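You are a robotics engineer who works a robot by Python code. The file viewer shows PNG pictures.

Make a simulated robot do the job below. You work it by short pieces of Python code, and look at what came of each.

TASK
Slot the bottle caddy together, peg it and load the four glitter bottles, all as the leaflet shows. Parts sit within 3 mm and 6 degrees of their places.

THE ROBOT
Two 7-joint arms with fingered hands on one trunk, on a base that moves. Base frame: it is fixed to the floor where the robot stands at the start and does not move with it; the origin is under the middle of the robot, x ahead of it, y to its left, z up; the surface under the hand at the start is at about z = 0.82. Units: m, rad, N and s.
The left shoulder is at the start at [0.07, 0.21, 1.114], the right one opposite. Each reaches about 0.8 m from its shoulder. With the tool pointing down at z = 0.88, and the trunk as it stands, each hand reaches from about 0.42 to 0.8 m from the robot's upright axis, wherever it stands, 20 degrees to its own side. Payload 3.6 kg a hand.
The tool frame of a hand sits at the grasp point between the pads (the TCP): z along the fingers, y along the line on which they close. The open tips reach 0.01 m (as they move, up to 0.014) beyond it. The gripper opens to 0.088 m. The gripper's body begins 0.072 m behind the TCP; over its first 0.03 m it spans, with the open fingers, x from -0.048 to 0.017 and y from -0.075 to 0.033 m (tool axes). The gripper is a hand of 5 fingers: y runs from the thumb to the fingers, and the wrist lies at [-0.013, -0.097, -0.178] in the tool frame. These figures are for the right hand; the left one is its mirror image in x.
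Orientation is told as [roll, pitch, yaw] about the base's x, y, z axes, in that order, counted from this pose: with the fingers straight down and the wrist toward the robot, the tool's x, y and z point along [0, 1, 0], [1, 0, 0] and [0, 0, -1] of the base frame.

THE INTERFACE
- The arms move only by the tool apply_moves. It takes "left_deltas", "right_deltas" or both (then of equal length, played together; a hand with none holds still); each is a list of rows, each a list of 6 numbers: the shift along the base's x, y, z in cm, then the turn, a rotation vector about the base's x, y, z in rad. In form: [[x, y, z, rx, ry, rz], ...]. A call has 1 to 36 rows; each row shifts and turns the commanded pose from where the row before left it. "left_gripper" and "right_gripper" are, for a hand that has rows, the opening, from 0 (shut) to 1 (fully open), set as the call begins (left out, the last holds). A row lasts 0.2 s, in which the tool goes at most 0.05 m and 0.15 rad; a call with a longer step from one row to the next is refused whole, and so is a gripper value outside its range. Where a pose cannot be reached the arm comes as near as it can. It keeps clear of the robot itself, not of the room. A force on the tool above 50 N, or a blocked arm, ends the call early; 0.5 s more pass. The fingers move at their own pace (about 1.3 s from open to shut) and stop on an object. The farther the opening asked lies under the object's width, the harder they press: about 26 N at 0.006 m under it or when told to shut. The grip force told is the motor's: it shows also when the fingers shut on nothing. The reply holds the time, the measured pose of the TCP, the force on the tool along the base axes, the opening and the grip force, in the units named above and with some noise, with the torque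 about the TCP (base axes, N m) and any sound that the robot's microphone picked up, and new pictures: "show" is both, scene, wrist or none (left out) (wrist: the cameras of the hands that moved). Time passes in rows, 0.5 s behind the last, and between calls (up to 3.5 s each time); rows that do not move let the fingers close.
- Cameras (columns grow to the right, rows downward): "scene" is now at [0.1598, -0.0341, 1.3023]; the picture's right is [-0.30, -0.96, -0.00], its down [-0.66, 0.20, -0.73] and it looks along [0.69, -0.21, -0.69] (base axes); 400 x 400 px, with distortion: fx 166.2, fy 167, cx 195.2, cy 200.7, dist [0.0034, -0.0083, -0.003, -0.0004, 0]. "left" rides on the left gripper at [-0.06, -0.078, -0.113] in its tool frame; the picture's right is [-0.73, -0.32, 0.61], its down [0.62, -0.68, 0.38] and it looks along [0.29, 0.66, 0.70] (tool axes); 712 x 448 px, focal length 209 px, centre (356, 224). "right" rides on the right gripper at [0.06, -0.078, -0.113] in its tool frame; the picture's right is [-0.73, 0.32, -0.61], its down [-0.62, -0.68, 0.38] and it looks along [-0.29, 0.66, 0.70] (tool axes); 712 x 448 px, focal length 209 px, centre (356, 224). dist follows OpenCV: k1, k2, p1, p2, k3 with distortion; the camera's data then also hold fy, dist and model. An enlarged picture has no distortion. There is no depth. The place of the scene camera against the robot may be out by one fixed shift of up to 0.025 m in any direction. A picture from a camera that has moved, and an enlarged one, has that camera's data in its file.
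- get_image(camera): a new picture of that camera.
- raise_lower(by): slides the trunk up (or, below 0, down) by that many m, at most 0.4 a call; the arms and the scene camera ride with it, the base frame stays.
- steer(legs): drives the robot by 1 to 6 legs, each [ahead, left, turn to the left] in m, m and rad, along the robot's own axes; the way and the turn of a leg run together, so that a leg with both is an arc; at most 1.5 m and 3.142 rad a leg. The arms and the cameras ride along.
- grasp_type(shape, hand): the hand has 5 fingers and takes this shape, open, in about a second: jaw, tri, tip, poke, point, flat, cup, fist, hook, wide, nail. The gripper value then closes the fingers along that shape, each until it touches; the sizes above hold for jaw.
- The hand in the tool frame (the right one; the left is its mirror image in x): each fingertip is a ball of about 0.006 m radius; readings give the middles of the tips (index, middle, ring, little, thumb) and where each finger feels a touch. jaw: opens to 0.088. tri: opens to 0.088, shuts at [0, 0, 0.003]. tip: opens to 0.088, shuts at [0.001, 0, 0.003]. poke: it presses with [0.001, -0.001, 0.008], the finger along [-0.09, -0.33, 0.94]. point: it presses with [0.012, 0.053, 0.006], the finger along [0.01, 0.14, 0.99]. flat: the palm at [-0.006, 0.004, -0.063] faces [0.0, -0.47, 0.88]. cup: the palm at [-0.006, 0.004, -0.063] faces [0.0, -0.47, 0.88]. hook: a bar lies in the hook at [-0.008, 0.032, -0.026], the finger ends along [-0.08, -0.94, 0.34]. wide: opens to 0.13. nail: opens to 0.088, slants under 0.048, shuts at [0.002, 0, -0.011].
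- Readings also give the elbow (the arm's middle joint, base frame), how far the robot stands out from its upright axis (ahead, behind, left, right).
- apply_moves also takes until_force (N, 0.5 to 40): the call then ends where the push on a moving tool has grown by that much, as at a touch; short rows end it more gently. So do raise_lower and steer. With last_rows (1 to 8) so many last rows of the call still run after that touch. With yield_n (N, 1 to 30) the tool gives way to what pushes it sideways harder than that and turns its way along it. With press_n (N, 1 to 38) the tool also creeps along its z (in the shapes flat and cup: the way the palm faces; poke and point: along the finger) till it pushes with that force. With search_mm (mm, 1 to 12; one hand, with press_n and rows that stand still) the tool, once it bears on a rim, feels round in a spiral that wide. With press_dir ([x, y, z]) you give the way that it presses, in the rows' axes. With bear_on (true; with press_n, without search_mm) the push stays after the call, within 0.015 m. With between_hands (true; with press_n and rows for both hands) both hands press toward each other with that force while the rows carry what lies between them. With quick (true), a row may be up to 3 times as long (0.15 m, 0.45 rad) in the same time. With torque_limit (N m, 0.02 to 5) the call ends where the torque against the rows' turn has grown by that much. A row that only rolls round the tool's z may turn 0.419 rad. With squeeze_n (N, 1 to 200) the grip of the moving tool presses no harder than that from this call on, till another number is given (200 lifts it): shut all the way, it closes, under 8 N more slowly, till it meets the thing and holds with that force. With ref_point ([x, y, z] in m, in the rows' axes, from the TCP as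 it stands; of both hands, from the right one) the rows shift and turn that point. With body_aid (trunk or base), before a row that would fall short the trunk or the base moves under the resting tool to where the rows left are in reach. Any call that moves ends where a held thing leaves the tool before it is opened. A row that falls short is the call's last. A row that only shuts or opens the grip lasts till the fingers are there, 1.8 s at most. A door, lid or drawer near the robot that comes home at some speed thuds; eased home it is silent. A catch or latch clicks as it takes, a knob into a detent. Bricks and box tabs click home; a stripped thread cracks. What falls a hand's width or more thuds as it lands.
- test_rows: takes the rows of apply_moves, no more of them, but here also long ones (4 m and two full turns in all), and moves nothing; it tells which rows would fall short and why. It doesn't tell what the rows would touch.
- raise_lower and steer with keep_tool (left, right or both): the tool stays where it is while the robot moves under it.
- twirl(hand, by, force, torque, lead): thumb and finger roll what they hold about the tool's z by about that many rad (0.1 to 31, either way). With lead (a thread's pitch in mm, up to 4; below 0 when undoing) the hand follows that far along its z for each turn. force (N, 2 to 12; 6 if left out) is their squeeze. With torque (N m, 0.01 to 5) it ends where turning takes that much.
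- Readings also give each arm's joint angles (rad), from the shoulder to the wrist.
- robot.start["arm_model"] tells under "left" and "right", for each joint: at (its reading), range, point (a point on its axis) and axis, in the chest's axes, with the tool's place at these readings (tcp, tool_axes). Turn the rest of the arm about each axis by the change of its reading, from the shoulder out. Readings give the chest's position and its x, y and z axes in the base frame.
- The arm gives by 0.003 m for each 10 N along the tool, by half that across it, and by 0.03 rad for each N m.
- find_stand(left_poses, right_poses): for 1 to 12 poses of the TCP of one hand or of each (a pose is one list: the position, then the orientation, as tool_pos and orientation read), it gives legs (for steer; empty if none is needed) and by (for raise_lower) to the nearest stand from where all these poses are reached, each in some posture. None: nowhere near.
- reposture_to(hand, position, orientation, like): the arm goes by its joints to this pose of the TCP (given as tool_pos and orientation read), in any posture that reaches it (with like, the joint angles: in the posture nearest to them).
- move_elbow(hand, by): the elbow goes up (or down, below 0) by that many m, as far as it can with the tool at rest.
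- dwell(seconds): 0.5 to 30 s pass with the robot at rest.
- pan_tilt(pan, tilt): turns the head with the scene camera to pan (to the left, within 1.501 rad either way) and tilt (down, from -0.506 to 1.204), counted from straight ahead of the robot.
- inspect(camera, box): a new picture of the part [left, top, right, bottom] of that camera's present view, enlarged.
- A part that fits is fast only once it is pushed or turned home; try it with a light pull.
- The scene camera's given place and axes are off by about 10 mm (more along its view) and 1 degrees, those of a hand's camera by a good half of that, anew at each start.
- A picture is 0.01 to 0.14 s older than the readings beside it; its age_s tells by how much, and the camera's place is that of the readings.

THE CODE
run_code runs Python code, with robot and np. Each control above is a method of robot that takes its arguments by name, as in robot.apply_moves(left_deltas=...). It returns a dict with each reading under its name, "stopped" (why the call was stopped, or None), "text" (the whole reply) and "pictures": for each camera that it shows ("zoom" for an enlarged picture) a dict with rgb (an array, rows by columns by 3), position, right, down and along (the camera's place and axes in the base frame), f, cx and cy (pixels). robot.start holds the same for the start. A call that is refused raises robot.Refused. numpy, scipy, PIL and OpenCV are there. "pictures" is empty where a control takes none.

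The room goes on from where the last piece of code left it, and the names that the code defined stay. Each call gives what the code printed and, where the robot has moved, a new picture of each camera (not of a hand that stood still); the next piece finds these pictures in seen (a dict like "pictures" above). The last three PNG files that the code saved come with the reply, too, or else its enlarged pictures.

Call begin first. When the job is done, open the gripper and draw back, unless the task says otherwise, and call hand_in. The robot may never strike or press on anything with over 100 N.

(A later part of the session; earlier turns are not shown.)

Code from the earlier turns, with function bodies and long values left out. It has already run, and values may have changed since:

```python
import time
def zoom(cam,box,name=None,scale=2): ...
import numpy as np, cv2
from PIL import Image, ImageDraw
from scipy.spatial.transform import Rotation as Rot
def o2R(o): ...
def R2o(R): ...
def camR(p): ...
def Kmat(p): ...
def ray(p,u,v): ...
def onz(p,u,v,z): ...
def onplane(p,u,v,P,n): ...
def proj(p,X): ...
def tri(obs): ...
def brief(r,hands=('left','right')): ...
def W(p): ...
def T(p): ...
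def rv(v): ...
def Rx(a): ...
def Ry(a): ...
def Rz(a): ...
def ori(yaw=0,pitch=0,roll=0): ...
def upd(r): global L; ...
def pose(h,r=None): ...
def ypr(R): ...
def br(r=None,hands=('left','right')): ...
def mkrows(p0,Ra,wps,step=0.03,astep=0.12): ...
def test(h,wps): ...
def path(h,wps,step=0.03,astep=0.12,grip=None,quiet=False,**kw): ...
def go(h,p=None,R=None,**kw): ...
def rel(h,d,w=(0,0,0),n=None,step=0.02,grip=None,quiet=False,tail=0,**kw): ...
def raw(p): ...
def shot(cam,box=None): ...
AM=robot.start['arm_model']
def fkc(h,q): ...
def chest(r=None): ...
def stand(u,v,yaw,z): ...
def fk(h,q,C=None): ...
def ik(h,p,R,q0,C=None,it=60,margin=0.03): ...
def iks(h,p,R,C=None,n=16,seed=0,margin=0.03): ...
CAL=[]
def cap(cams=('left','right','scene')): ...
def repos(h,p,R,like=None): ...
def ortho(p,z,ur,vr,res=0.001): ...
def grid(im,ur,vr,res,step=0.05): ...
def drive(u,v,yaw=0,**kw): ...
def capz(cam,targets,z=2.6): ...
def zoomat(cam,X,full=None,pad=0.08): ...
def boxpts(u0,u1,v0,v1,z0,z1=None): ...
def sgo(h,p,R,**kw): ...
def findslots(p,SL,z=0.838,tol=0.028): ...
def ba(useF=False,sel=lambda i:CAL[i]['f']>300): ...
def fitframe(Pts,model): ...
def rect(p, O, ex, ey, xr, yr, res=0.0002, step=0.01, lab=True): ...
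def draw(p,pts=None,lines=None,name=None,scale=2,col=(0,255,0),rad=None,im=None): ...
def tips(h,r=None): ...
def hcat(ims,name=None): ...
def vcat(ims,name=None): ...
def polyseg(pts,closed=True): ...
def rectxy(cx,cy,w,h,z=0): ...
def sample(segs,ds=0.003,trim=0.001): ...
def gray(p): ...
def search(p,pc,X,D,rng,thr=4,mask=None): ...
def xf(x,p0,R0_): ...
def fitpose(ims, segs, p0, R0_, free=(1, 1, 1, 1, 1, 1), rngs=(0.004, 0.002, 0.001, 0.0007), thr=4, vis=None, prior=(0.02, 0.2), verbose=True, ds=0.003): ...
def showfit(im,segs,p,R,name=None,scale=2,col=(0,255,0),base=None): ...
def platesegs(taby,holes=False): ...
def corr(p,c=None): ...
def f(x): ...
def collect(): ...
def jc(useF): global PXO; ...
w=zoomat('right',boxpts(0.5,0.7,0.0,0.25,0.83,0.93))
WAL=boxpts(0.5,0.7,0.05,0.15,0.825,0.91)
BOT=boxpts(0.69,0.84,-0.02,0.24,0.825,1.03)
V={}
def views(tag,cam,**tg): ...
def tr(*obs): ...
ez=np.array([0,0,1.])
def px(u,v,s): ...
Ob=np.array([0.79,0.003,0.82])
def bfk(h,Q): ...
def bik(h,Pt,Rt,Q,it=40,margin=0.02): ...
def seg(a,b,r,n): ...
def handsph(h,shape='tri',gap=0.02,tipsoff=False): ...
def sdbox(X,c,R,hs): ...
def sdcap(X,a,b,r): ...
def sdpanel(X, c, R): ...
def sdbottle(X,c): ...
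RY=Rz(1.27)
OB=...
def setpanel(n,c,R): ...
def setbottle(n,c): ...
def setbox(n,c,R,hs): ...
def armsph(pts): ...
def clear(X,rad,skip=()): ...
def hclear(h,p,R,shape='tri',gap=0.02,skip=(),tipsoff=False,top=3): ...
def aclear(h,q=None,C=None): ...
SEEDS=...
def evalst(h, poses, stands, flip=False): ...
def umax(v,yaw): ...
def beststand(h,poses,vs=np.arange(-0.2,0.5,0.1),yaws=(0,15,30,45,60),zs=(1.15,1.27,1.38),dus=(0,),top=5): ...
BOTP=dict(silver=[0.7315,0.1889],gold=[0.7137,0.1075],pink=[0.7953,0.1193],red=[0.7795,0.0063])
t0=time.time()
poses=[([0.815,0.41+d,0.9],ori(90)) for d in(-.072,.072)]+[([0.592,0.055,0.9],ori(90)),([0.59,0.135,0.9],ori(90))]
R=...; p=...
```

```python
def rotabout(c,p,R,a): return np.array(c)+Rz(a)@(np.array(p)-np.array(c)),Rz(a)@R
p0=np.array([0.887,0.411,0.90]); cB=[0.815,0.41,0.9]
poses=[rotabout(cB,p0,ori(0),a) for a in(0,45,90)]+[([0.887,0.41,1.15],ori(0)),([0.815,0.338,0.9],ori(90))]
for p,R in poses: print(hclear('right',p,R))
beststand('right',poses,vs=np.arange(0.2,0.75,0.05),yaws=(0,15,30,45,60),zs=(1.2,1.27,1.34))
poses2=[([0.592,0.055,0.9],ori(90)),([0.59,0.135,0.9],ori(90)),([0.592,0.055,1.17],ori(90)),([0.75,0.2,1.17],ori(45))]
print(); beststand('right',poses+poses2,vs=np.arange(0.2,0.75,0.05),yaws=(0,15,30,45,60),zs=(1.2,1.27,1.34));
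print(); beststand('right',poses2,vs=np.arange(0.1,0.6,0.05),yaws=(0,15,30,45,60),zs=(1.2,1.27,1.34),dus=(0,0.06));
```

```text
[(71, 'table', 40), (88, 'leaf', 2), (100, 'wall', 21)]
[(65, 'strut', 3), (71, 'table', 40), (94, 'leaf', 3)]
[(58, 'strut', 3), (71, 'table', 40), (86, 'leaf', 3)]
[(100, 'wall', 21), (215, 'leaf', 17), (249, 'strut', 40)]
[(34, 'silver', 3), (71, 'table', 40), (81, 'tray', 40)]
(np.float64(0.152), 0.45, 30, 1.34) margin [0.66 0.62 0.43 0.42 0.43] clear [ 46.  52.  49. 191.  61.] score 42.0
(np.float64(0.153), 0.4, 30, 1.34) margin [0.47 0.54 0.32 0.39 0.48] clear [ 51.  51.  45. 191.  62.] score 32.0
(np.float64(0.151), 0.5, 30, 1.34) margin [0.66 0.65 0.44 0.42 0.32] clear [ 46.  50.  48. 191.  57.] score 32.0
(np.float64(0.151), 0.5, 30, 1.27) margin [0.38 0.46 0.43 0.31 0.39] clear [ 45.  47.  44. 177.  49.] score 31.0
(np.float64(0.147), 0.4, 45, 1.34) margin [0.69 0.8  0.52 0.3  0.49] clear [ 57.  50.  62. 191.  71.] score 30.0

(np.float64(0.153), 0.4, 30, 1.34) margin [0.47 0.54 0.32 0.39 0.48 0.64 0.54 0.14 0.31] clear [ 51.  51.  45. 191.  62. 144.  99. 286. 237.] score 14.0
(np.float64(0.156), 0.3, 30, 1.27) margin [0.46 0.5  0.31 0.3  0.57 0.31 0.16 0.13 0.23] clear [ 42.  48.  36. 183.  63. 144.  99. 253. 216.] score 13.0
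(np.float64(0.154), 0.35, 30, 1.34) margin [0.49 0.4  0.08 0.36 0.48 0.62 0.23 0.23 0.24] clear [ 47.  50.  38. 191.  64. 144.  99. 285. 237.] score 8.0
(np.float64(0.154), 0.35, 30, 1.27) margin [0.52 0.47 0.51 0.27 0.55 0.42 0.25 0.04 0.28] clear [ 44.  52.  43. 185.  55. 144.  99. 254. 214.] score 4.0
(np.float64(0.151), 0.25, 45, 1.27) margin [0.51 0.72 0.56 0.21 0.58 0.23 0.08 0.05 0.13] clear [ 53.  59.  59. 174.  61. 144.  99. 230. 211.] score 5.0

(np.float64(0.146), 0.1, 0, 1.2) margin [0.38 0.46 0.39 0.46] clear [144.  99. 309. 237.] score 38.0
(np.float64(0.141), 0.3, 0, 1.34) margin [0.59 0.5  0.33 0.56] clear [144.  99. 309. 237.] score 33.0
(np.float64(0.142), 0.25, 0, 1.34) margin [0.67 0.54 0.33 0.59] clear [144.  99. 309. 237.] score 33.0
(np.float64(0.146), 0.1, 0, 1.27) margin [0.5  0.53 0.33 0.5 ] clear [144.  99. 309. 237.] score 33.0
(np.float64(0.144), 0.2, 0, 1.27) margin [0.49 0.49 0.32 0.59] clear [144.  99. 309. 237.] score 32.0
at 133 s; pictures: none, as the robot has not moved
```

```python
open('/workdir/v.py','w').write('''
from scipy.spatial.transform import Slerp
HELD={'left':None,'right':None}   # spheres in the tool frame
def interp(p0,Ra,wps,step=0.01,astep=0.05):
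    out=[]
    for p1,Rb in wps:
        p1=p0 if p1 is None else np.array(p1,float); Rb=Ra if Rb is None else Rb
        w=Rot.from_matrix(Rb@Ra.T).as_rotvec(); n=max(1,int(np.ceil(max(np.linalg.norm(p1-p0)/step,np.linalg.norm(w)/astep))))
        out+=[(p0+(p1-p0)*t,rv(w*t)@Ra) for t in np.arange(1,n+1)/n]; p0,Ra=p1,Rb
    return out
def check(h,wps,skip=(),gap=None):
    p0,Ra=pose(h); q=np.array(L[h+'_joint angles']); sh=L[h+'_shape']; sh=sh if sh in('tip','nail','tri','jaw') else 'jaw'
    gap=L[h+'_finger_gap'] if gap is None else gap; off=fk(h,q)[0]-p0
    hc=(999,); ac=(999,); pc=(999,); mg=9; rg=np.array(AM[h]['range']); emax=0
    for p,R in interp(p0,Ra,wps):
        hc=min(hc,hclear(h,p,R,sh,gap,skip)[0]); q,e=ik(h,p+off,R,q,margin=0.02); emax=max(emax,e)
        ac=min(ac,aclear(h,q)); mg=min(mg,np.minimum(q-rg[:,0],rg[:,1]-q).min())
        if HELD[h] is not None:
            b,wn=clear((p+HELD[h][:,:3]@R.T)[None],HELD[h][:,3],skip); pc=min(pc,(round(float(b[0])*1000),wn[0]))
    return dict(hand=hc,arm=ac,held=pc,margin=round(float(mg),2),err=round(float(emax),4),q=q.round(2))
def mv(h,wps,skip=(),lim=(8,20,5),dry=False,fin=0,**kw):
    if isinstance(wps,tuple): wps=[wps]
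    c=check(h,wps,skip); t=test(h,wps).split('\\n')[0]
    bad=c['hand'][0]<lim[0] or c['arm'][0]<lim[1] or c['held'][0]<lim[2] or 'every row' not in t
    print('check',c,'' if 'every row' in t else t)
    if dry: return c
    if bad: raise RuntimeError('move not made')
    r=path(h,wps,quiet=True,**kw)
    if r['stopped']: br(r,h); raise RuntimeError('stopped')
    if fin:
        p,R=interp(*pose_before(h,wps))[-1]; fine(h,p,R,fin)
    br(None,h); print('  arm clear',aclear(h)); return L
def pose_before(h,wps):
    p,R=pose(h); return p,R,[(next((w[0] for w in wps[::-1] if w[0] is not None),None),next((w[1] for w in wps[::-1] if w[1] is not None),None))]
def perr(h,p,R):
    a,b=pose(h); return np.array(p)-a,Rot.from_matrix(R@b.T).as_rotvec()
def fine(h,p,R,n=3,tol=0.0004,atol=0.003):
    for i in range(n):
        d,w=perr(h,p,R)
        if np.linalg.norm(d)<tol and np.linalg.norm(w)<atol: break
        r=rel(h,d,w,tail=1,quiet=True,step=0.01)
        if r['stopped']: br(r,h); raise RuntimeError('stopped')
    return perr(h,p,R)
def trunk(z,**kw):
    r=upd(robot.raise_lower(by=float(z-L['chest position'][2]),**kw)); return r
def grip(h,g,n=4,**kw): return rel(h,[0,0,0],n=n,grip=g,**kw)
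def still(s=0.5): return upd(robot.dwell(seconds=s))
def look(cam,X=None,pad=0.08):
    p=shot(cam) if X is None else zoomat(cam,X,pad=pad)
    if p is not None: p['L']={k:v for k,v in L.items() if k not in('pictures','text')}
    return p
def save(p,name,s=2): Image.fromarray(p['rgb']).resize((int(p['rgb'].shape[1]*s),int(p['rgb'].shape[0]*s)),Image.LANCZOS).save(name)
def prism(outer,holes,t,ax=(1,2,0)):
    # 2D outlines (a,b), counter-clockwise outer, thickness t; ax: which part axes a, b and the normal are
    def P3(a,b,c):
        v=np.zeros(3); v[ax[0]]=a; v[ax[1]]=b; v[ax[2]]=c; return v
    def f(cam):
        s=np.sign(cam[ax[2]])*t/2; out=[]; c2=np.array([cam[ax[0]],cam[ax[1]]])
        for k,poly in enumerate([outer]+holes):
            n=len(poly)
            for i in range(n):
                a,b=np.array(poly[i][:2]),np.array(poly[(i+1)%n][:2])
                if len(poly[i])>2: continue
                if abs(cam[ax[2]])>t: out.append((P3(*a,s),P3(*b,s)))
                nn=np.array([(b-a)[1],-(b-a)[0]])
                if k==0 and nn@(c2-a)>0.1*np.linalg.norm(nn)*np.linalg.norm(cam): out.append((P3(*a,-s),P3(*b,-s)))
        return out
    return f
def heart(cx,z0,s):
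    pts=[(0,0),(15.5,15),(17.8,22.5),(14,30),(7.5,32.5),(0,29.5)]; pts=pts+[(-x,z) for x,z in pts[-2:0:-1]]
    return [(cx+x*s/1000,z0+z*s/1000) for x,z in pts]
WL=0.0847
WOUT=[(-WL,0),(-.06,0),(-.06,-.006,0),(-.03,-.006),(-.03,0),(.03,0),(.03,-.006,0),(.06,-.006),(.06,0),(WL,0),(WL,.07),(.06,.07),(.06,.076,0),(.03,.076),(.03,.07),(-.03,.07),(-.03,.076,0),(-.06,.076),(-.06,.07),(-WL,.07)]
WALLH=prism(WOUT,[heart(c,.019,1) for c in(-.05,0,.05)],.006); WALLP=prism(WOUT,[],.006)
EOUT=[(-.08,0),(.08,0),(.08,.119),(.0195,.2405),(.01,.25),(-.01,.25),(-.0195,.2405),(-.08,.119)]
def r2(cx,cz,w,h): return [(cx-w/2,cz-h/2),(cx+w/2,cz-h/2),(cx+w/2,cz+h/2),(cx-w/2,cz+h/2)]
ENDP=prism(EOUT,[r2(x,.096,.0266,.0066) for x in(-.022,.022)]+[r2(x,.020,.0266,.0066) for x in(-.058,.058)],.006,ax=(0,2,1))
def handvis(h,r=None,grow=0.003):
    r=r or L; p,R=pose(h,r); sh=r[h+'_shape']; S=handsph(h,sh if sh in('tip','nail','tri','jaw') else 'jaw',r[h+'_finger_gap']); S=np.delete(S,[3,4],0)
    tp=np.array(r[h+'_fingertips']); S=np.vstack([S,np.c_[tp,[.0075]*5]]); C=p+S[:,:3]@R.T
    def f(pc,X):
        o=T(pc['position']); d=X-o; l=np.linalg.norm(d,axis=1); d/=l[:,None]; t=np.clip(d@(C-o).T,0,l[:,None])
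        return (np.linalg.norm(o+d[:,None]*t[...,None]-C[None],axis=2)-S[:,3]).min(1)>grow
    return f
''')
exec(open('/workdir/v.py').read())
for i in range(3): setbox(f'wall{i}',[0.592-0.001*i,0.0545+0.042*i,0.866],RY,[.085,.003,.043])
setpanel('endB',[0.5875,0.2265,0.823],RY)
mv('right',([0.62,0.0,1.25],ori(90)))
drive(0.14,0.25)
```

```text
check {'hand': (212, 'endA', 23), 'arm': (322, 'wall'), 'held': (999,), 'margin': 0.03, 'err': 0.0002, 'q': array([ 2.05,  0.85, -1.87,  1.63,  2.38, -1.19, -0.92])} 
t=134.7 stop=None baseT=(0.122,0.148,-0.1) chest_z=1.3102
 right: p=[ 0.6182 -0.0018  1.2498] ypr=[90.2 -0.3  0.1] F=[-0.6  0.1 -0.5] M=[-0.02  0.    0.  ] gap=0.0822 gf=0.1 el=[ 0.393 -0.275  1.405] q=[ 2.06  0.85 -1.89  1.63  2.4  -1.19 -0.93]
  arm clear (362, 'wall')
t=136.8 stop=None baseT=(0.140,0.250,0.1) chest_z=1.3101
 left: p=[0.7189 0.5994 1.3504] ypr=[ 0.1 -0.1 15.2] F=[ 0.3 -0.3 -0.4] M=[-0.01  0.01  0.02] gap=0.0875 gf=0.1 el=[0.358 0.686 1.456] q=[ 2.41  0.91 -2.1   1.52  1.52 -1.31  0.46]
 right: p=[0.637  0.0988 1.2499] ypr=[90.2 -0.3  0.2] F=[-0.3  0.2  0.4] M=[ 0.01 -0.01  0.  ] gap=0.0822 gf=0.1 el=[ 0.412 -0.171  1.409] q=[ 2.06  0.85 -1.89  1.63  2.4  -1.19 -0.92]
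at 137 s; pictures: scene, right, left
```

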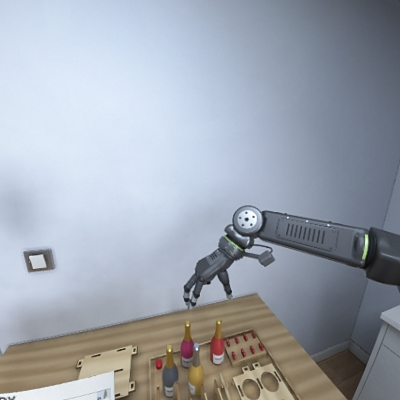

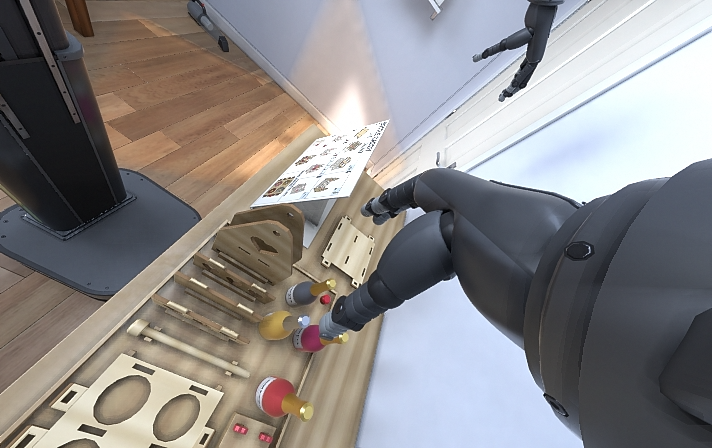

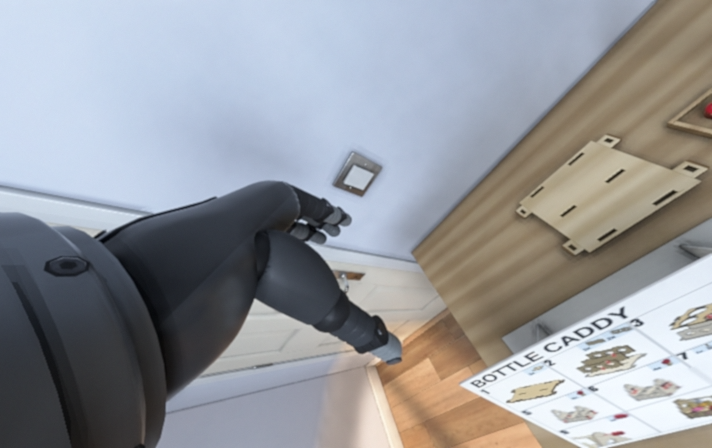

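```python
upd(robot.pan_tilt(pan=-0.35,tilt=0.85))
RW=Rz(91.27)   # wall frame: x normal, y along
mv('right',([0.592,0.0545,0.95],ori(91.27)),grip=0.32,fin=2)
still()
def wallbox(p,R): return p+boxpts(-.003,.003,-.085,.085,-.008,.078)@R.T
pw=np.array([0.592,0.0545,0.831])
a=look('right',wallbox(pw,RW)); s=look('scene',wallbox(pw,RW))
pw,Rw=fitpose([a],WALLH,pw,RW,vis=handvis('right'),rngs=(0.003,0.002,0.001,0.0007),thr=3)
showfit(a,WALLH,pw,Rw,'a.png'); showfit(s,WALLH,pw,Rw,'b.png');
```

```text
check {'hand': (29, 'wall1', 23), 'arm': (170, 'red'), 'held': (999,), 'margin': 0.24, 'err': 0.0002, 'q': array([ 1.51,  0.95, -2.08,  1.7 ,  2.2 , -0.69, -1.32])} 
t=142.8 stop=None baseT=(0.140,0.250,0.1) chest_z=1.3073
 right: p=[0.5916 0.0549 0.9482] ypr=[91.5 -0.1 -0.1] F=[-0.7  0.4 -0.3] M=[-0.01 -0.02 -0.02] gap=0.0284 gf=0.1 el=[ 0.405 -0.196  1.282] q=[ 1.49  0.96 -2.05  1.7   2.19 -0.7  -1.32]
  arm clear (169, 'red')
 fit p [0.5919 0.0551 0.8309] ypr [91.25  0.04 -0.06] n [(212, 251)] med 0.068 sd [0.11 0.09 0.23 0.08 0.15 0.07]
at 143 s; pictures: scene, right, a.png, b.png
```

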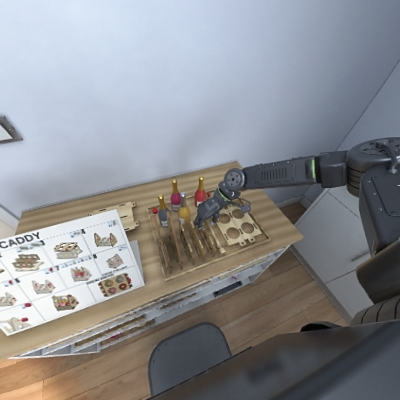

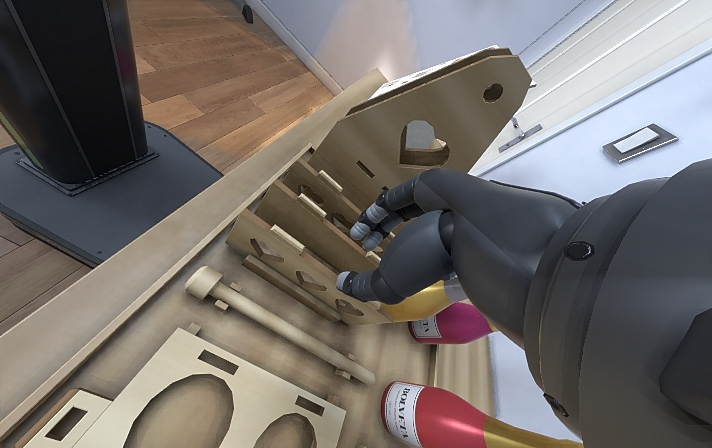

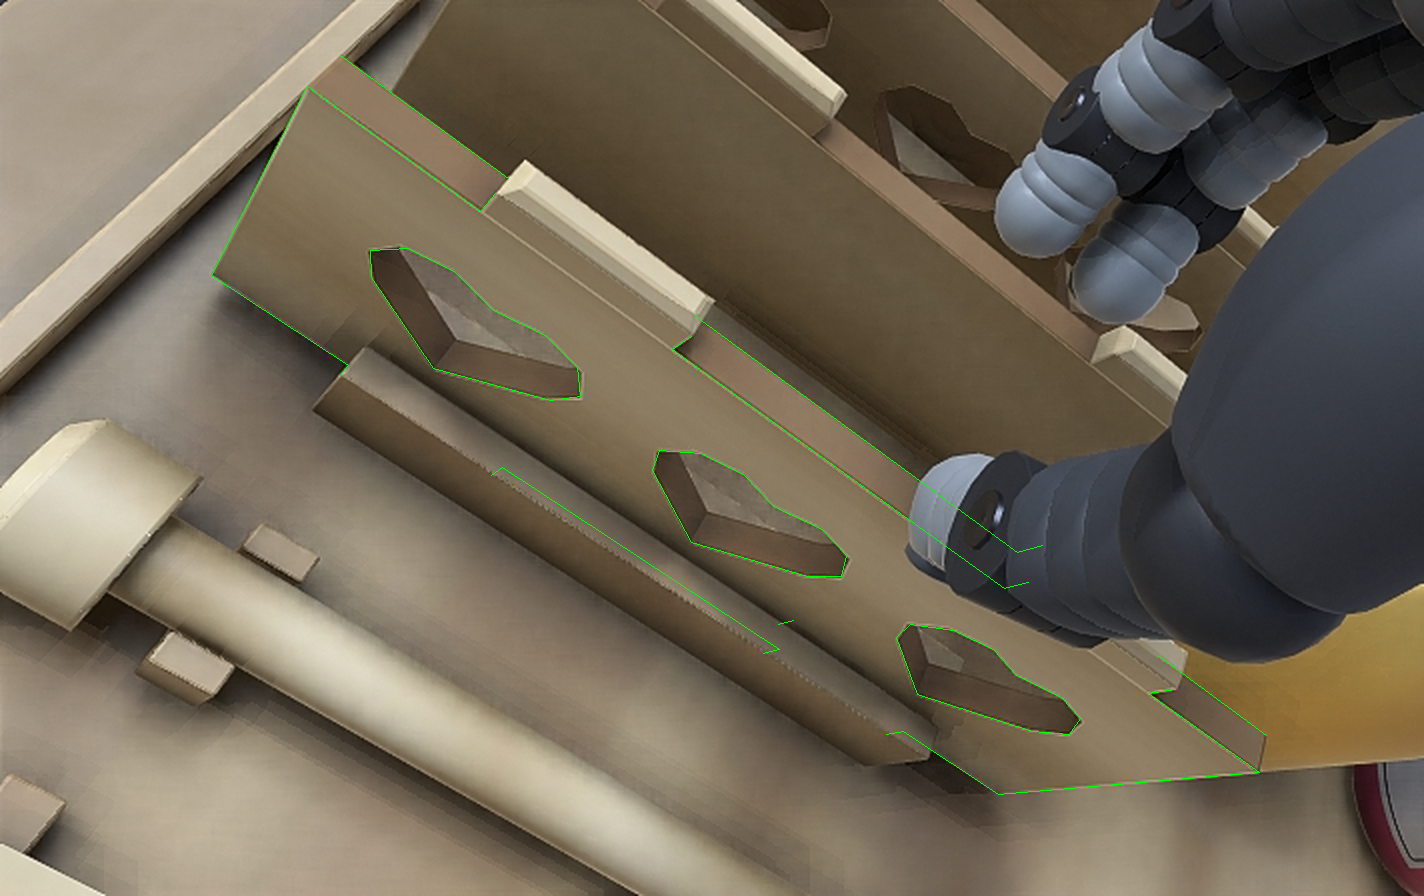

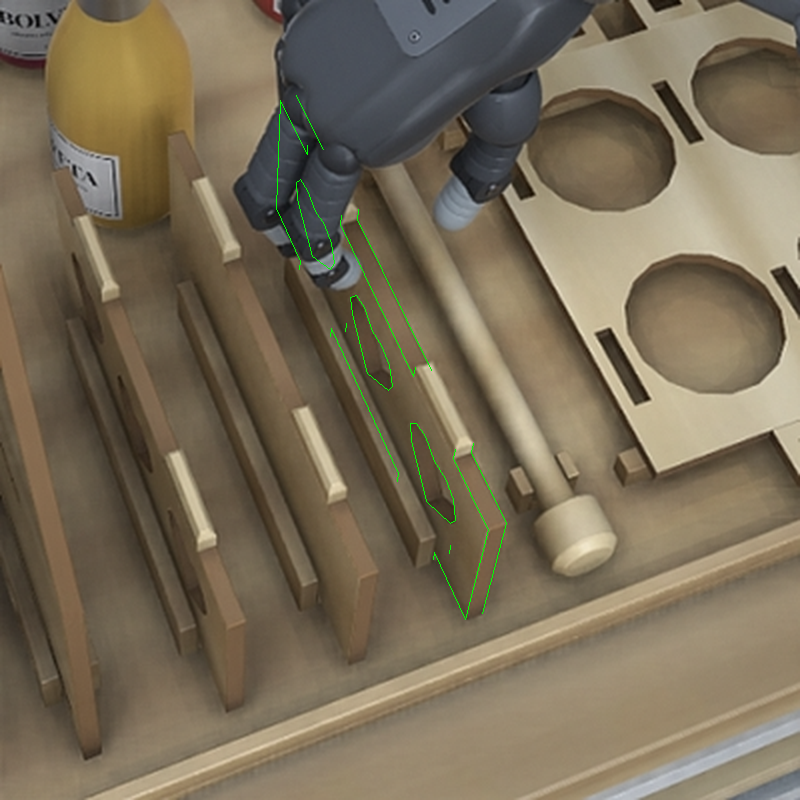

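```python
tgt=np.array([0.5919,0.0551,0.93]); Rt=ori(91.25)
def pe(): 
    d,w=perr('right',tgt,Rt); print(L['time'],(d*1000).round(1),np.degrees(w).round(2),L['chest position'][2])
for i in range(2): still(); pe()
go('right',tgt,Rt,quiet=True); pe()
for i in range(3): still(); pe()
for i in range(4):
    d,w=perr('right',tgt,Rt); rel('right',d,w,quiet=True); pe(); still(1.0); pe()
for i in range(2): rel('right',[0,0,0],quiet=True); pe()
```

```text
143.8 [  0.2  -0.3 -18.3] [-0.06  0.06 -0.37] 1.3073
144.3 [  0.2  -0.3 -18.3] [-0.06  0.06 -0.37] 1.3073
145.1 [ 0.5  0.7 -2.1] [ 0.06 -0.11  0.09] 1.3109
145.6 [ 0.3  0.6 -1.8] [ 0.06 -0.06  0.09] 1.3108
146.1 [ 0.4  0.7 -1.9] [ 0.06 -0.06  0.09] 1.3108
146.6 [ 0.4  0.7 -1.9] [ 0.06 -0.06  0.09] 1.3108
147.2 [ 0.3 -0.6 -0.3] [ 0.06 -0.06  0.09] 1.3108
148.2 [ 0.4 -0.5 -0.1] [ 0.06 -0.06  0.09] 1.3108
148.7 [-0.6  1.9  0.5] [ 0.06 -0.06  0.09] 1.3108
149.7 [-0.4  0.1  1. ] [ 0.06 -0.06  0.09] 1.3108
150.3 [ 1.1  0.6 -0.1] [ 0.06 -0.06  0.09] 1.3108
151.3 [ 0.7  1.2 -0.7] [ 0.06 -0.06  0.09] 1.3108
151.9 [-0.1 -1.4  0.7] [-0.41  0.16 -0.37] 1.3108
152.9 [-0.1 -1.7  0.6] [-0.41  0.16 -0.42] 1.3108
153.1 [-0.1 -1.6  0.6] [-0.41  0.16 -0.42] 1.3108
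153.4 [-0.1 -1.6  0.6] [-0.41  0.16 -0.42] 1.3108
at 153 s; pictures: scene, right
```

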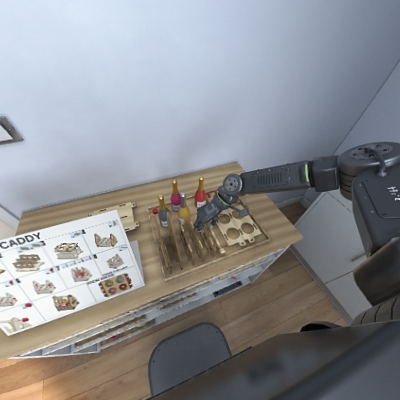

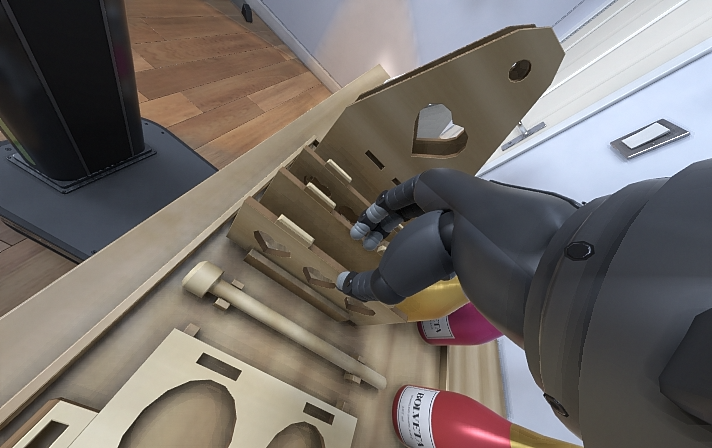

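```python
def pe(): 
    d,w=perr('right',tgt,Rt); print(L['time'],(-d*1000).round(1),np.degrees(-w).round(2),L['chest position'][2],L['robot x, y, heading'],np.round(L['right_joint angles'],3))
for i in range(6): rel('right',[0,0,-0.001],quiet=True,tail=2); pe()
for i in range(3): rel('right',[0,0,0.004],n=4,quiet=True,tail=2); pe()
for i in range(4): rel('right',[0,0.0005,0],quiet=True,tail=2); pe()
for i in range(4): rel('right',[0,-0.0005,0],quiet=True,tail=2); pe()
for i in range(2): rel('right',[0,0,-0.005],n=5,quiet=True,until_force=5); pe()
```

```text
154.1 [ 1.2  0.9 -2.3] [ 0.46 -0.16  0.42] 1.3108 [0.2295, 0.1709, -0.419] [ 1.436  0.93  -2.054  1.641  2.224 -0.672 -1.386]
154.8 [ 1.   1.6 -3.1] [ 0.41 -0.16  0.42] 1.3108 [0.2295, 0.1709, -0.419] [ 1.433  0.929 -2.054  1.639  2.224 -0.67  -1.386]
155.5 [ 0.8  0.9 -5. ] [ 0.46 -0.16  0.42] 1.3108 [0.2295, 0.1709, -0.419] [ 1.429  0.927 -2.053  1.635  2.224 -0.67  -1.388]
156.3 [ 0.2  0.8 -5.6] [ 0.46 -0.16  0.42] 1.3108 [0.2295, 0.1709, -0.419] [ 1.426  0.925 -2.051  1.634  2.225 -0.668 -1.391]
157.0 [ 0.3 -1.2 -6.1] [ 0.46 -0.16  0.42] 1.3108 [0.2295, 0.1709, -0.419] [ 1.424  0.925 -2.051  1.632  2.225 -0.668 -1.393]
157.7 [ 1.   0.9 -6.1] [ 0.46 -0.16  0.42] 1.3108 [0.2295, 0.1709, -0.419] [ 1.422  0.923 -2.049  1.628  2.225 -0.668 -1.395]
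159.0 [ 0.3  0.7 -2.2] [ 0.41 -0.16  0.42] 1.3108 [0.2295, 0.1709, -0.419] [ 1.431  0.929 -2.049  1.637  2.22  -0.672 -1.384]
160.3 [-0.3  0.4  0.7] [ 0.46 -0.16  0.42] 1.3108 [0.2295, 0.1709, -0.419] [ 1.44   0.932 -2.049  1.646  2.217 -0.677 -1.375]
161.6 [-0.4  1.5  4.7] [ 0.41 -0.16  0.42] 1.3108 [0.2295, 0.1709, -0.419] [ 1.45   0.941 -2.049  1.658  2.21  -0.682 -1.365]
162.3 [-0.1  2.   5.1] [ 0.41 -0.16  0.42] 1.3108 [0.2295, 0.1709, -0.419] [ 1.45   0.941 -2.049  1.658  2.21  -0.682 -1.363]
163.2 [-0.2  1.6  4.9] [ 0.46 -0.16  0.42] 1.3108 [0.2295, 0.1709, -0.419] [ 1.449  0.937 -2.047  1.656  2.21  -0.682 -1.361]
163.8 [0.1 2.2 5.3] [ 0.41 -0.16  0.42] 1.3108 [0.2295, 0.1709, -0.419] [ 1.45   0.937 -2.047  1.656  2.21  -0.682 -1.36 ]
164.5 [0.4 2.6 5.3] [ 0.41 -0.16  0.42] 1.3108 [0.2295, 0.1709, -0.419] [ 1.449  0.935 -2.049  1.66   2.208 -0.679 -1.358]
165.2 [1.2 2.  4.8] [ 0.46 -0.16  0.42] 1.3108 [0.2295, 0.1709, -0.419] [ 1.449  0.937 -2.047  1.656  2.21  -0.682 -1.361]
165.9 [1.2 1.8 4.7] [ 0.46 -0.16  0.42] 1.3108 [0.2295, 0.1709, -0.419] [ 1.449  0.937 -2.047  1.656  2.21  -0.682 -1.361]
166.6 [-0.6  1.2  6.9] [ 0.46 -0.16  0.42] 1.3108 [0.2295, 0.1709, -0.419] [ 1.449  0.939 -2.046  1.656  2.21  -0.682 -1.361]
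167.3 [0.9 1.3 4.9] [ 0.46 -0.16  0.42] 1.3108 [0.2295, 0.1709, -0.419] [ 1.447  0.939 -2.046  1.656  2.21  -0.682 -1.365]
168.7 [0.9 2.2 1.5] [ 0.46 -0.16  0.42] 1.3108 [0.2295, 0.1709, -0.419] [ 1.433  0.934 -2.042  1.644  2.211 -0.679 -1.374]
170.1 [ 0.4  0.8 -5.3] [ 0.46 -0.16  0.42] 1.3108 [0.2295, 0.1709, -0.419] [ 1.417  0.93  -2.037  1.634  2.213 -0.675 -1.384]
at 170 s; pictures: scene, right
```

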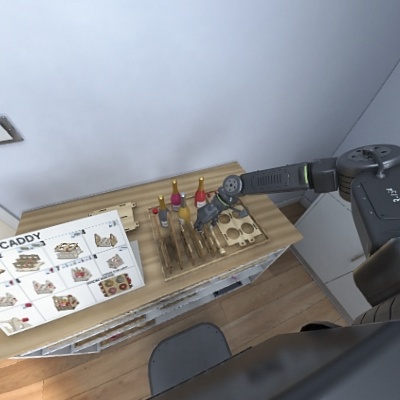

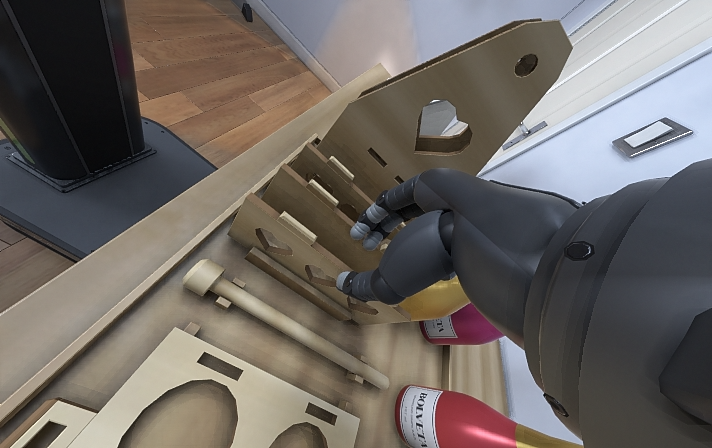

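```python
def truepose(h,im,segs,p,R,**kw):
    a,b=fitpose([im],segs,p,R,verbose=False,**kw); hp,hR=pose(h,im['L']); D=R@b.T
    return p+D@(hp-a),D@hR
def pe2():
    a=look('right',wallbox(pw,Rw)); tp,tR=truepose('right',a,WALLH,pw,Rw,vis=handvis('right'),rngs=(0.003,0.002,0.001,0.0007),thr=3)
    print(((tp-tgt)*1000).round(2),np.degrees(Rot.from_matrix(tR@Rt.T).as_rotvec()).round(2),' reading',((pose('right')[0]-tgt)*1000).round(1))
pe2()
for d in [[0,.0005,0]]*3+[[0,-.0005,0]]*3+[[.0005,0,0]]*2+[[-.001,0,0]]+[[0,0,-.002]]*2+[[0,0,.01],[0,0,-.01]]:
    rel('right',d,quiet=True,tail=2); print(np.array(d)*1000,end=' '); pe2()
```

```text
[ 1.07  1.23 -5.46] [ 0.31 -0.24  0.35]  reading [ 0.4  0.8 -5.3]
[0.  0.5 0. ] [ 1.28  1.83 -5.57] [ 0.32 -0.24  0.36]  reading [ 0.6  1.3 -5.3]
[0.  0.5 0. ] [ 1.29  1.71 -5.54] [ 0.28 -0.26  0.35]  reading [ 0.6  1.2 -5.3]
[0.  0.5 0. ] [-0.35  2.94 -4.87] [ 0.43 -0.41  0.45]  reading [-0.   1.5 -5.4]
[ 0.  -0.5  0. ] [ 0.05  2.98 -4.31] [ 0.45 -0.46  0.43]  reading [ 0.2  1.5 -5.1]
[ 0.  -0.5  0. ] [-0.39  2.85 -4.92] [ 0.39 -0.28  0.3 ]  reading [ 0.1  1.2 -6.2]
[ 0.  -0.5  0. ] [-0.48  2.59 -5.19] [ 0.34 -0.27  0.3 ]  reading [ 0.1  1.1 -6.3]
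[0.5 0.  0. ] [-0.04  1.79 -4.5 ] [ 0.43 -0.29  0.39]  reading [ 0.1  0.9 -5.4]
[0.5 0.  0. ] [-0.12  1.74 -4.46] [ 0.44 -0.36  0.36]  reading [ 0.1  0.9 -5.4]
[-1.  0.  0.] [-0.05  1.65 -4.47] [ 0.44 -0.33  0.38]  reading [ 0.2  0.8 -5.4]
[ 0.  0. -2.] [-0.85  1.23 -7.38] [ 0.34 -0.26  0.35]  reading [-0.1  0.8 -8.1]
[ 0.  0. -2.] [ 0.45  3.76 -8.56] [ 0.5  -0.28  0.33]  reading [ 0.6  2.7 -8.8]
[ 0.  0. 10.] [0.97 1.68 0.93] [ 0.47 -0.22  0.45]  reading [0.2 1.3 1. ]
[  0.   0. -10.] [ 0.77  3.39 -8.82] [ 0.27 -0.71  0.1 ]  reading [ 0.7  1.7 -9.4]
at 180 s; pictures: scene, right, 357_zoom.png, 360_zoom.png, 363_zoom.png
```

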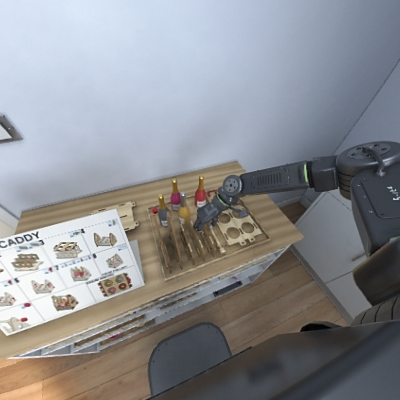

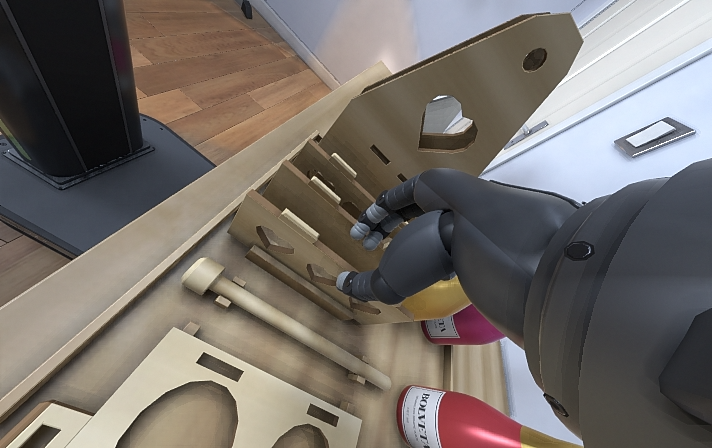

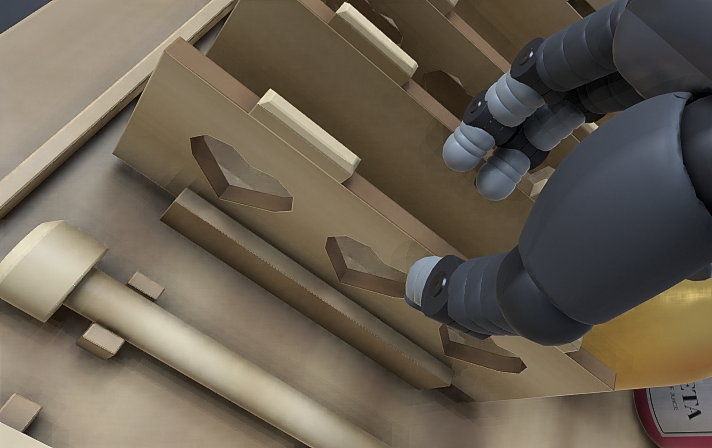

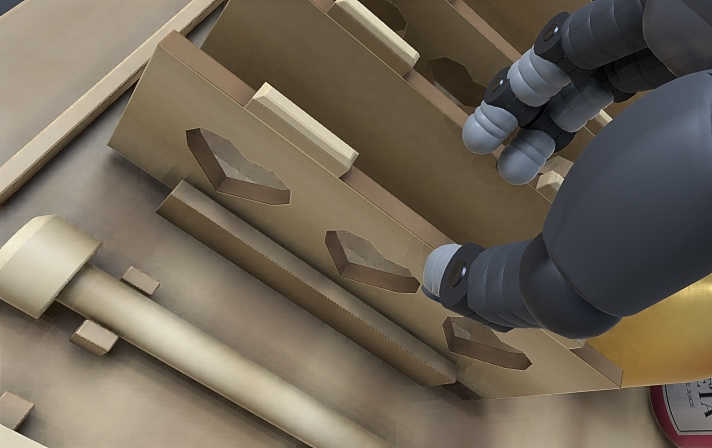

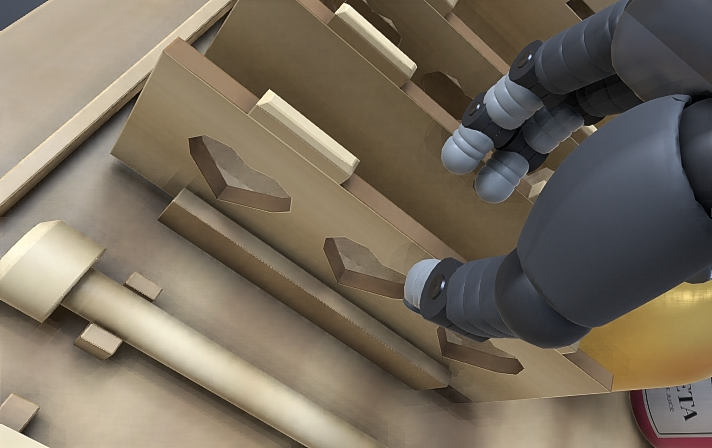

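```python
G=np.array([0.5919,0.0548,0.897])
mv('right',(G,ori(91.25)),skip=('wall0',),lim=(2,20,5),step=0.01,until_force=5)
print(fine('right',G,ori(91.25),n=2,tol=0.0009,atol=0.01))
r=grip('right',0.0,n=6,squeeze_n=18); print(r['text'])
a=look('right',wallbox(pw,Rw)); p1,R1=fitpose([a],WALLH,pw,Rw,vis=handvis('right'),rngs=(0.003,0.002,0.001,0.0007),thr=3); showfit(a,WALLH,p1,R1,'a.png')
save(look('scene',wallbox(pw,Rw)),'b.png')
```

```text
check {'hand': (3, 'wall1', 28), 'arm': (143, 'red'), 'held': (999,), 'margin': 0.49, 'err': 0.0001, 'q': array([ 1.39,  0.89, -2.07,  1.58,  2.26, -0.64, -1.44])} 
t=181.4 stop=None baseT=(0.140,0.250,0.1) chest_z=1.306
 right: p=[0.5914 0.0539 0.8966] ypr=[91.3 -0.1  0. ] F=[0.3 0.3 0.1] M=[ 0.04 -0.01 -0.04] gap=0.0284 gf=0.0 el=[ 0.418 -0.184  1.253] q=[ 1.38  0.9  -2.06  1.58  2.24 -0.64 -1.43]
  arm clear (143, 'red')
(array([-0.0006, -0.0015, -0.001 ]), array([-0.002 , -0.    , -0.0014]))
t=185.6 stop=None baseT=(0.140,0.250,0.1) chest_z=1.306
 right: p=[0.5924 0.0566 0.898 ] ypr=[91.3 -0.1  0. ] F=[-0.4  0.4 -0.5] M=[0.03 0.   0.02] gap=0.0007 gf=18.1 el=[ 0.418 -0.182  1.25 ] q=[ 1.37  0.89 -2.05  1.58  2.24 -0.64 -1.43]
  | left_mean force: [-0.2, -0.01, 0.04]
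  | right_mean force: [-0.1, 0.23, 0.05]
  | right_touch: [[0.006, 0.0012, 0.0022], [-0.0063, 0.001, 0.0046], -, -, [-0.0002, -0.0047, 0.0019]]
time: 185.6
left_tool_pos: [0.9021, 0.2583, 1.3489]
left_orientation: [0.264, -0.001, -0.418]
left_force: [0.4, 0.5, 0.2]
left_mean force: [-0.2, -0.01, 0.04]
left_wrist_torque: [0.01, 0.0, 0.02]
left_finger_gap: 0.0875
left_gripper_force: 0.0
left_shape: jaw
left_fingertips: [[-0.0056, 0.0491, 0.0017], [0.0094, 0.0501, 0.0026], [0.0234, 0.05, -0.0001], [0.0355, 0.0484, -0.0162], [-0.0005, -0.0499, 0.0012]]
left_joint angles: [2.416, 0.904, -2.094, 1.511, 1.527, -1.312, 0.447]
left_elbow: [0.6046, 0.4795, 1.4548]
right_tool_pos: [0.564, -0.1899, 0.898]
right_orientation: [0.0, -0.002, 1.174]
right_force: [-0.2, 0.5, -0.5]
right_mean force: [-0.1, 0.23, 0.05]
right_wrist_torque: [0.03, -0.01, 0.02]
right_finger_gap: 0.0007
right_gripper_force: 18.1
right_shape: tri
right_fingertips: [[0.0065, 0.0039, 0.0025], [-0.0073, 0.0041, 0.0046], [-0.0211, -0.0054, -0.0537], [-0.031, -0.005, -0.0583], [-0.0004, -0.0086, 0.0021]]
right_touch: [[0.006, 0.0012, 0.0022], [-0.0063, 0.001, 0.0046], -, -, [-0.0002, -0.0047, 0.0019]]
right_joint angles: [1.374, 0.892, -2.054, 1.581, 2.241, -0.637, -1.429]
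right_elbow: [0.3077, -0.3372, 1.2503]
right joints allow a turn about the tool's z of: [0.524, -2.269]
trunk travel left (down, up): [-0.846, 0.094]
robot x, y, heading: [0.2295, 0.1709, -0.419]
stands out: [0.643, 0.267, 0.51, 0.508]
chest position: [0.2347, 0.1702, 1.306]
chest axes: [[0.9135, -0.4067, -0.0027], [0.4067, 0.9135, -0.0002], [0.0025, -0.0009, 1.0]]
head pan, tilt: [-0.351, 0.848]
 fit p [0.5905 0.0538 0.831 ] ypr [90.77  0.18  0.6 ] n [(195, 251)] med 0.111 sd [0.1  0.11 0.18 0.12 0.13 0.08]
at 186 s; pictures: scene, right, a.png, b.png
```

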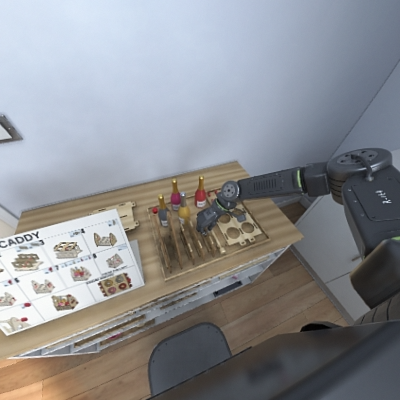

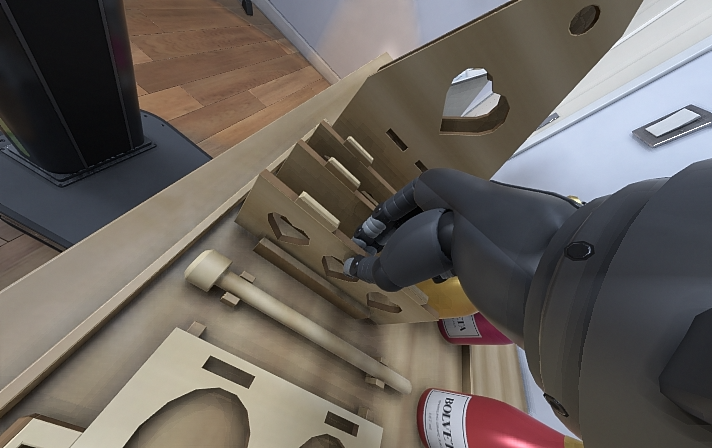

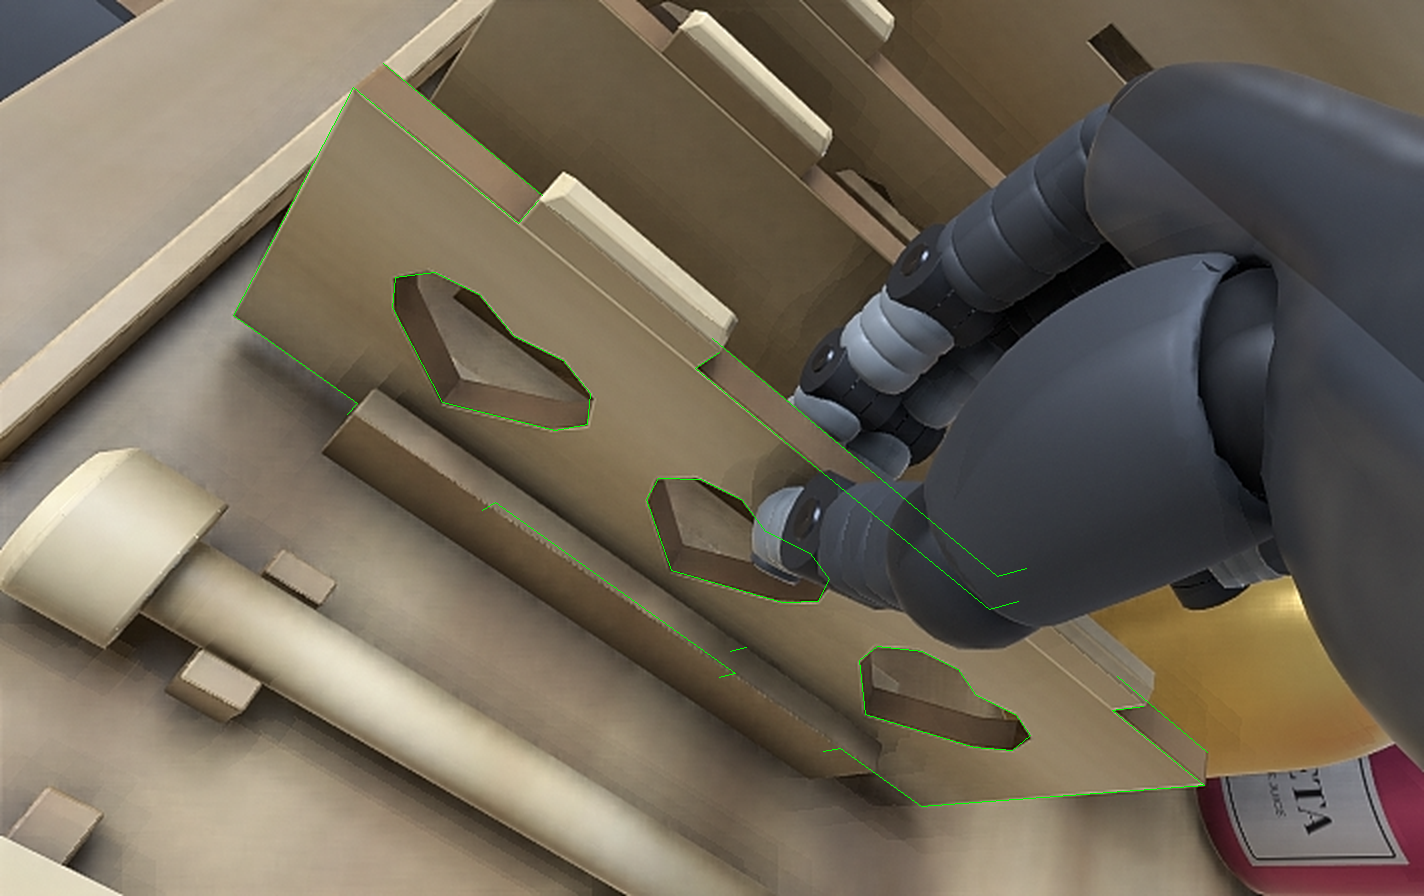

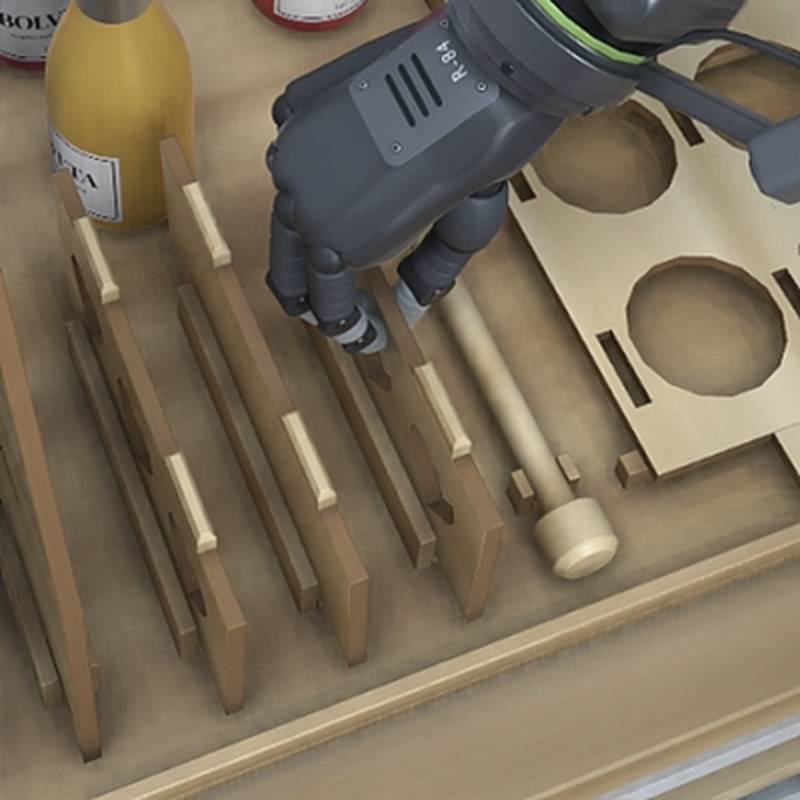

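```python
def inhand(h,segs,rel0,box,name=None,**kw):
    # rel0: (p,R) of the part in the tool frame
    hp,hR=pose(h); p0,R0_=hp+hR@rel0[0],hR@rel0[1]
    a=look(h,box(p0,R0_)); k=dict(vis=handvis(h),rngs=(0.004,0.003,0.002,0.001,0.0007),thr=3); k.update(kw)
    p,R=fitpose([a],segs,p0,R0_,**k)
    if name: showfit(a,segs,p,R,name)
    out=(hR.T@(p-hp),hR.T@R); print(' in hand',(out[0]*1000).round(1),'change',((out[0]-rel0[0])*1000).round(1),np.degrees(Rot.from_matrix(out[1]@rel0[1].T).as_rotvec()).round(2))
    return out
def torel(h,p,R): hp,hR=pose(h); return hR.T@(p-hp),hR.T@R
def toworld(h,rl): hp,hR=pose(h); return hp+hR@rl[0],hR@rl[1]
def sethold(h,rl,pts,rad=0.003): HELD[h]=None if rl is None else np.c_[rl[0]+np.array(pts)@rl[1].T,[rad]*len(pts)]
WPTS=[[0,y,z] for y in np.linspace(-.082,.082,9) for z in(0.003,.035,.067)]+[[0,y,-.005] for y in(-.057,-.033,.033,.057)]
IH=torel('right',p1,R1); del OB['wall0']
rel('right',[0,0,0.045],n=9,until_force=6)
IH=inhand('right',WALLH,IH,wallbox,'a.png'); sethold('right',IH,WPTS)
still(1.5); br(None,'right')
```

```text
t=188.1 stop=None baseT=(0.140,0.250,0.1) chest_z=1.3109
 right: p=[0.5918 0.0555 0.9411] ypr=[91.3 -0.1  0. ] F=[-0.3 -0.  -0.5] M=[-0.02  0.01  0.  ] gap=0.0002 gf=18.4 el=[ 0.409 -0.197  1.278] q=[ 1.48  0.94 -2.07  1.68  2.2  -0.68 -1.34]
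  | right_touch: [[0.0081, 0.0008, 0.003], [-0.0066, 0.0002, 0.0043], -, -, [0.0018, -0.0043, 0.0023]]
 fit p [0.5928 0.0511 0.8761] ypr [88.68  2.59 -0.16] n [(206, 251)] med 0.11 sd [0.09 0.09 0.18 0.1  0.13 0.08]
 in hand [-0.9 -4.6 65. ] change [-2.9 -1.8 -2. ] [ 2.43 -0.69  2.07]
t=189.6 stop=None baseT=(0.140,0.250,0.1) chest_z=1.3109
 right: p=[0.5919 0.0558 0.9412] ypr=[91.3 -0.1  0. ] F=[ 0.   0.4 -1.1] M=[ 0.01 -0.02 -0.02] gap=0.0002 gf=18.6 el=[ 0.409 -0.197  1.278] q=[ 1.48  0.94 -2.07  1.68  2.2  -0.68 -1.33]
  | left_mean force: [0.04, 0.03, -0.08]
  | right_mean force: [0.0, 0.06, -0.19]
  | right_touch: [[0.008, 0.0008, 0.0033], [-0.0062, -0.0004, 0.0036], -, -, [0.0011, -0.005, 0.0023]]
at 190 s; pictures: scene, right, a.png
```

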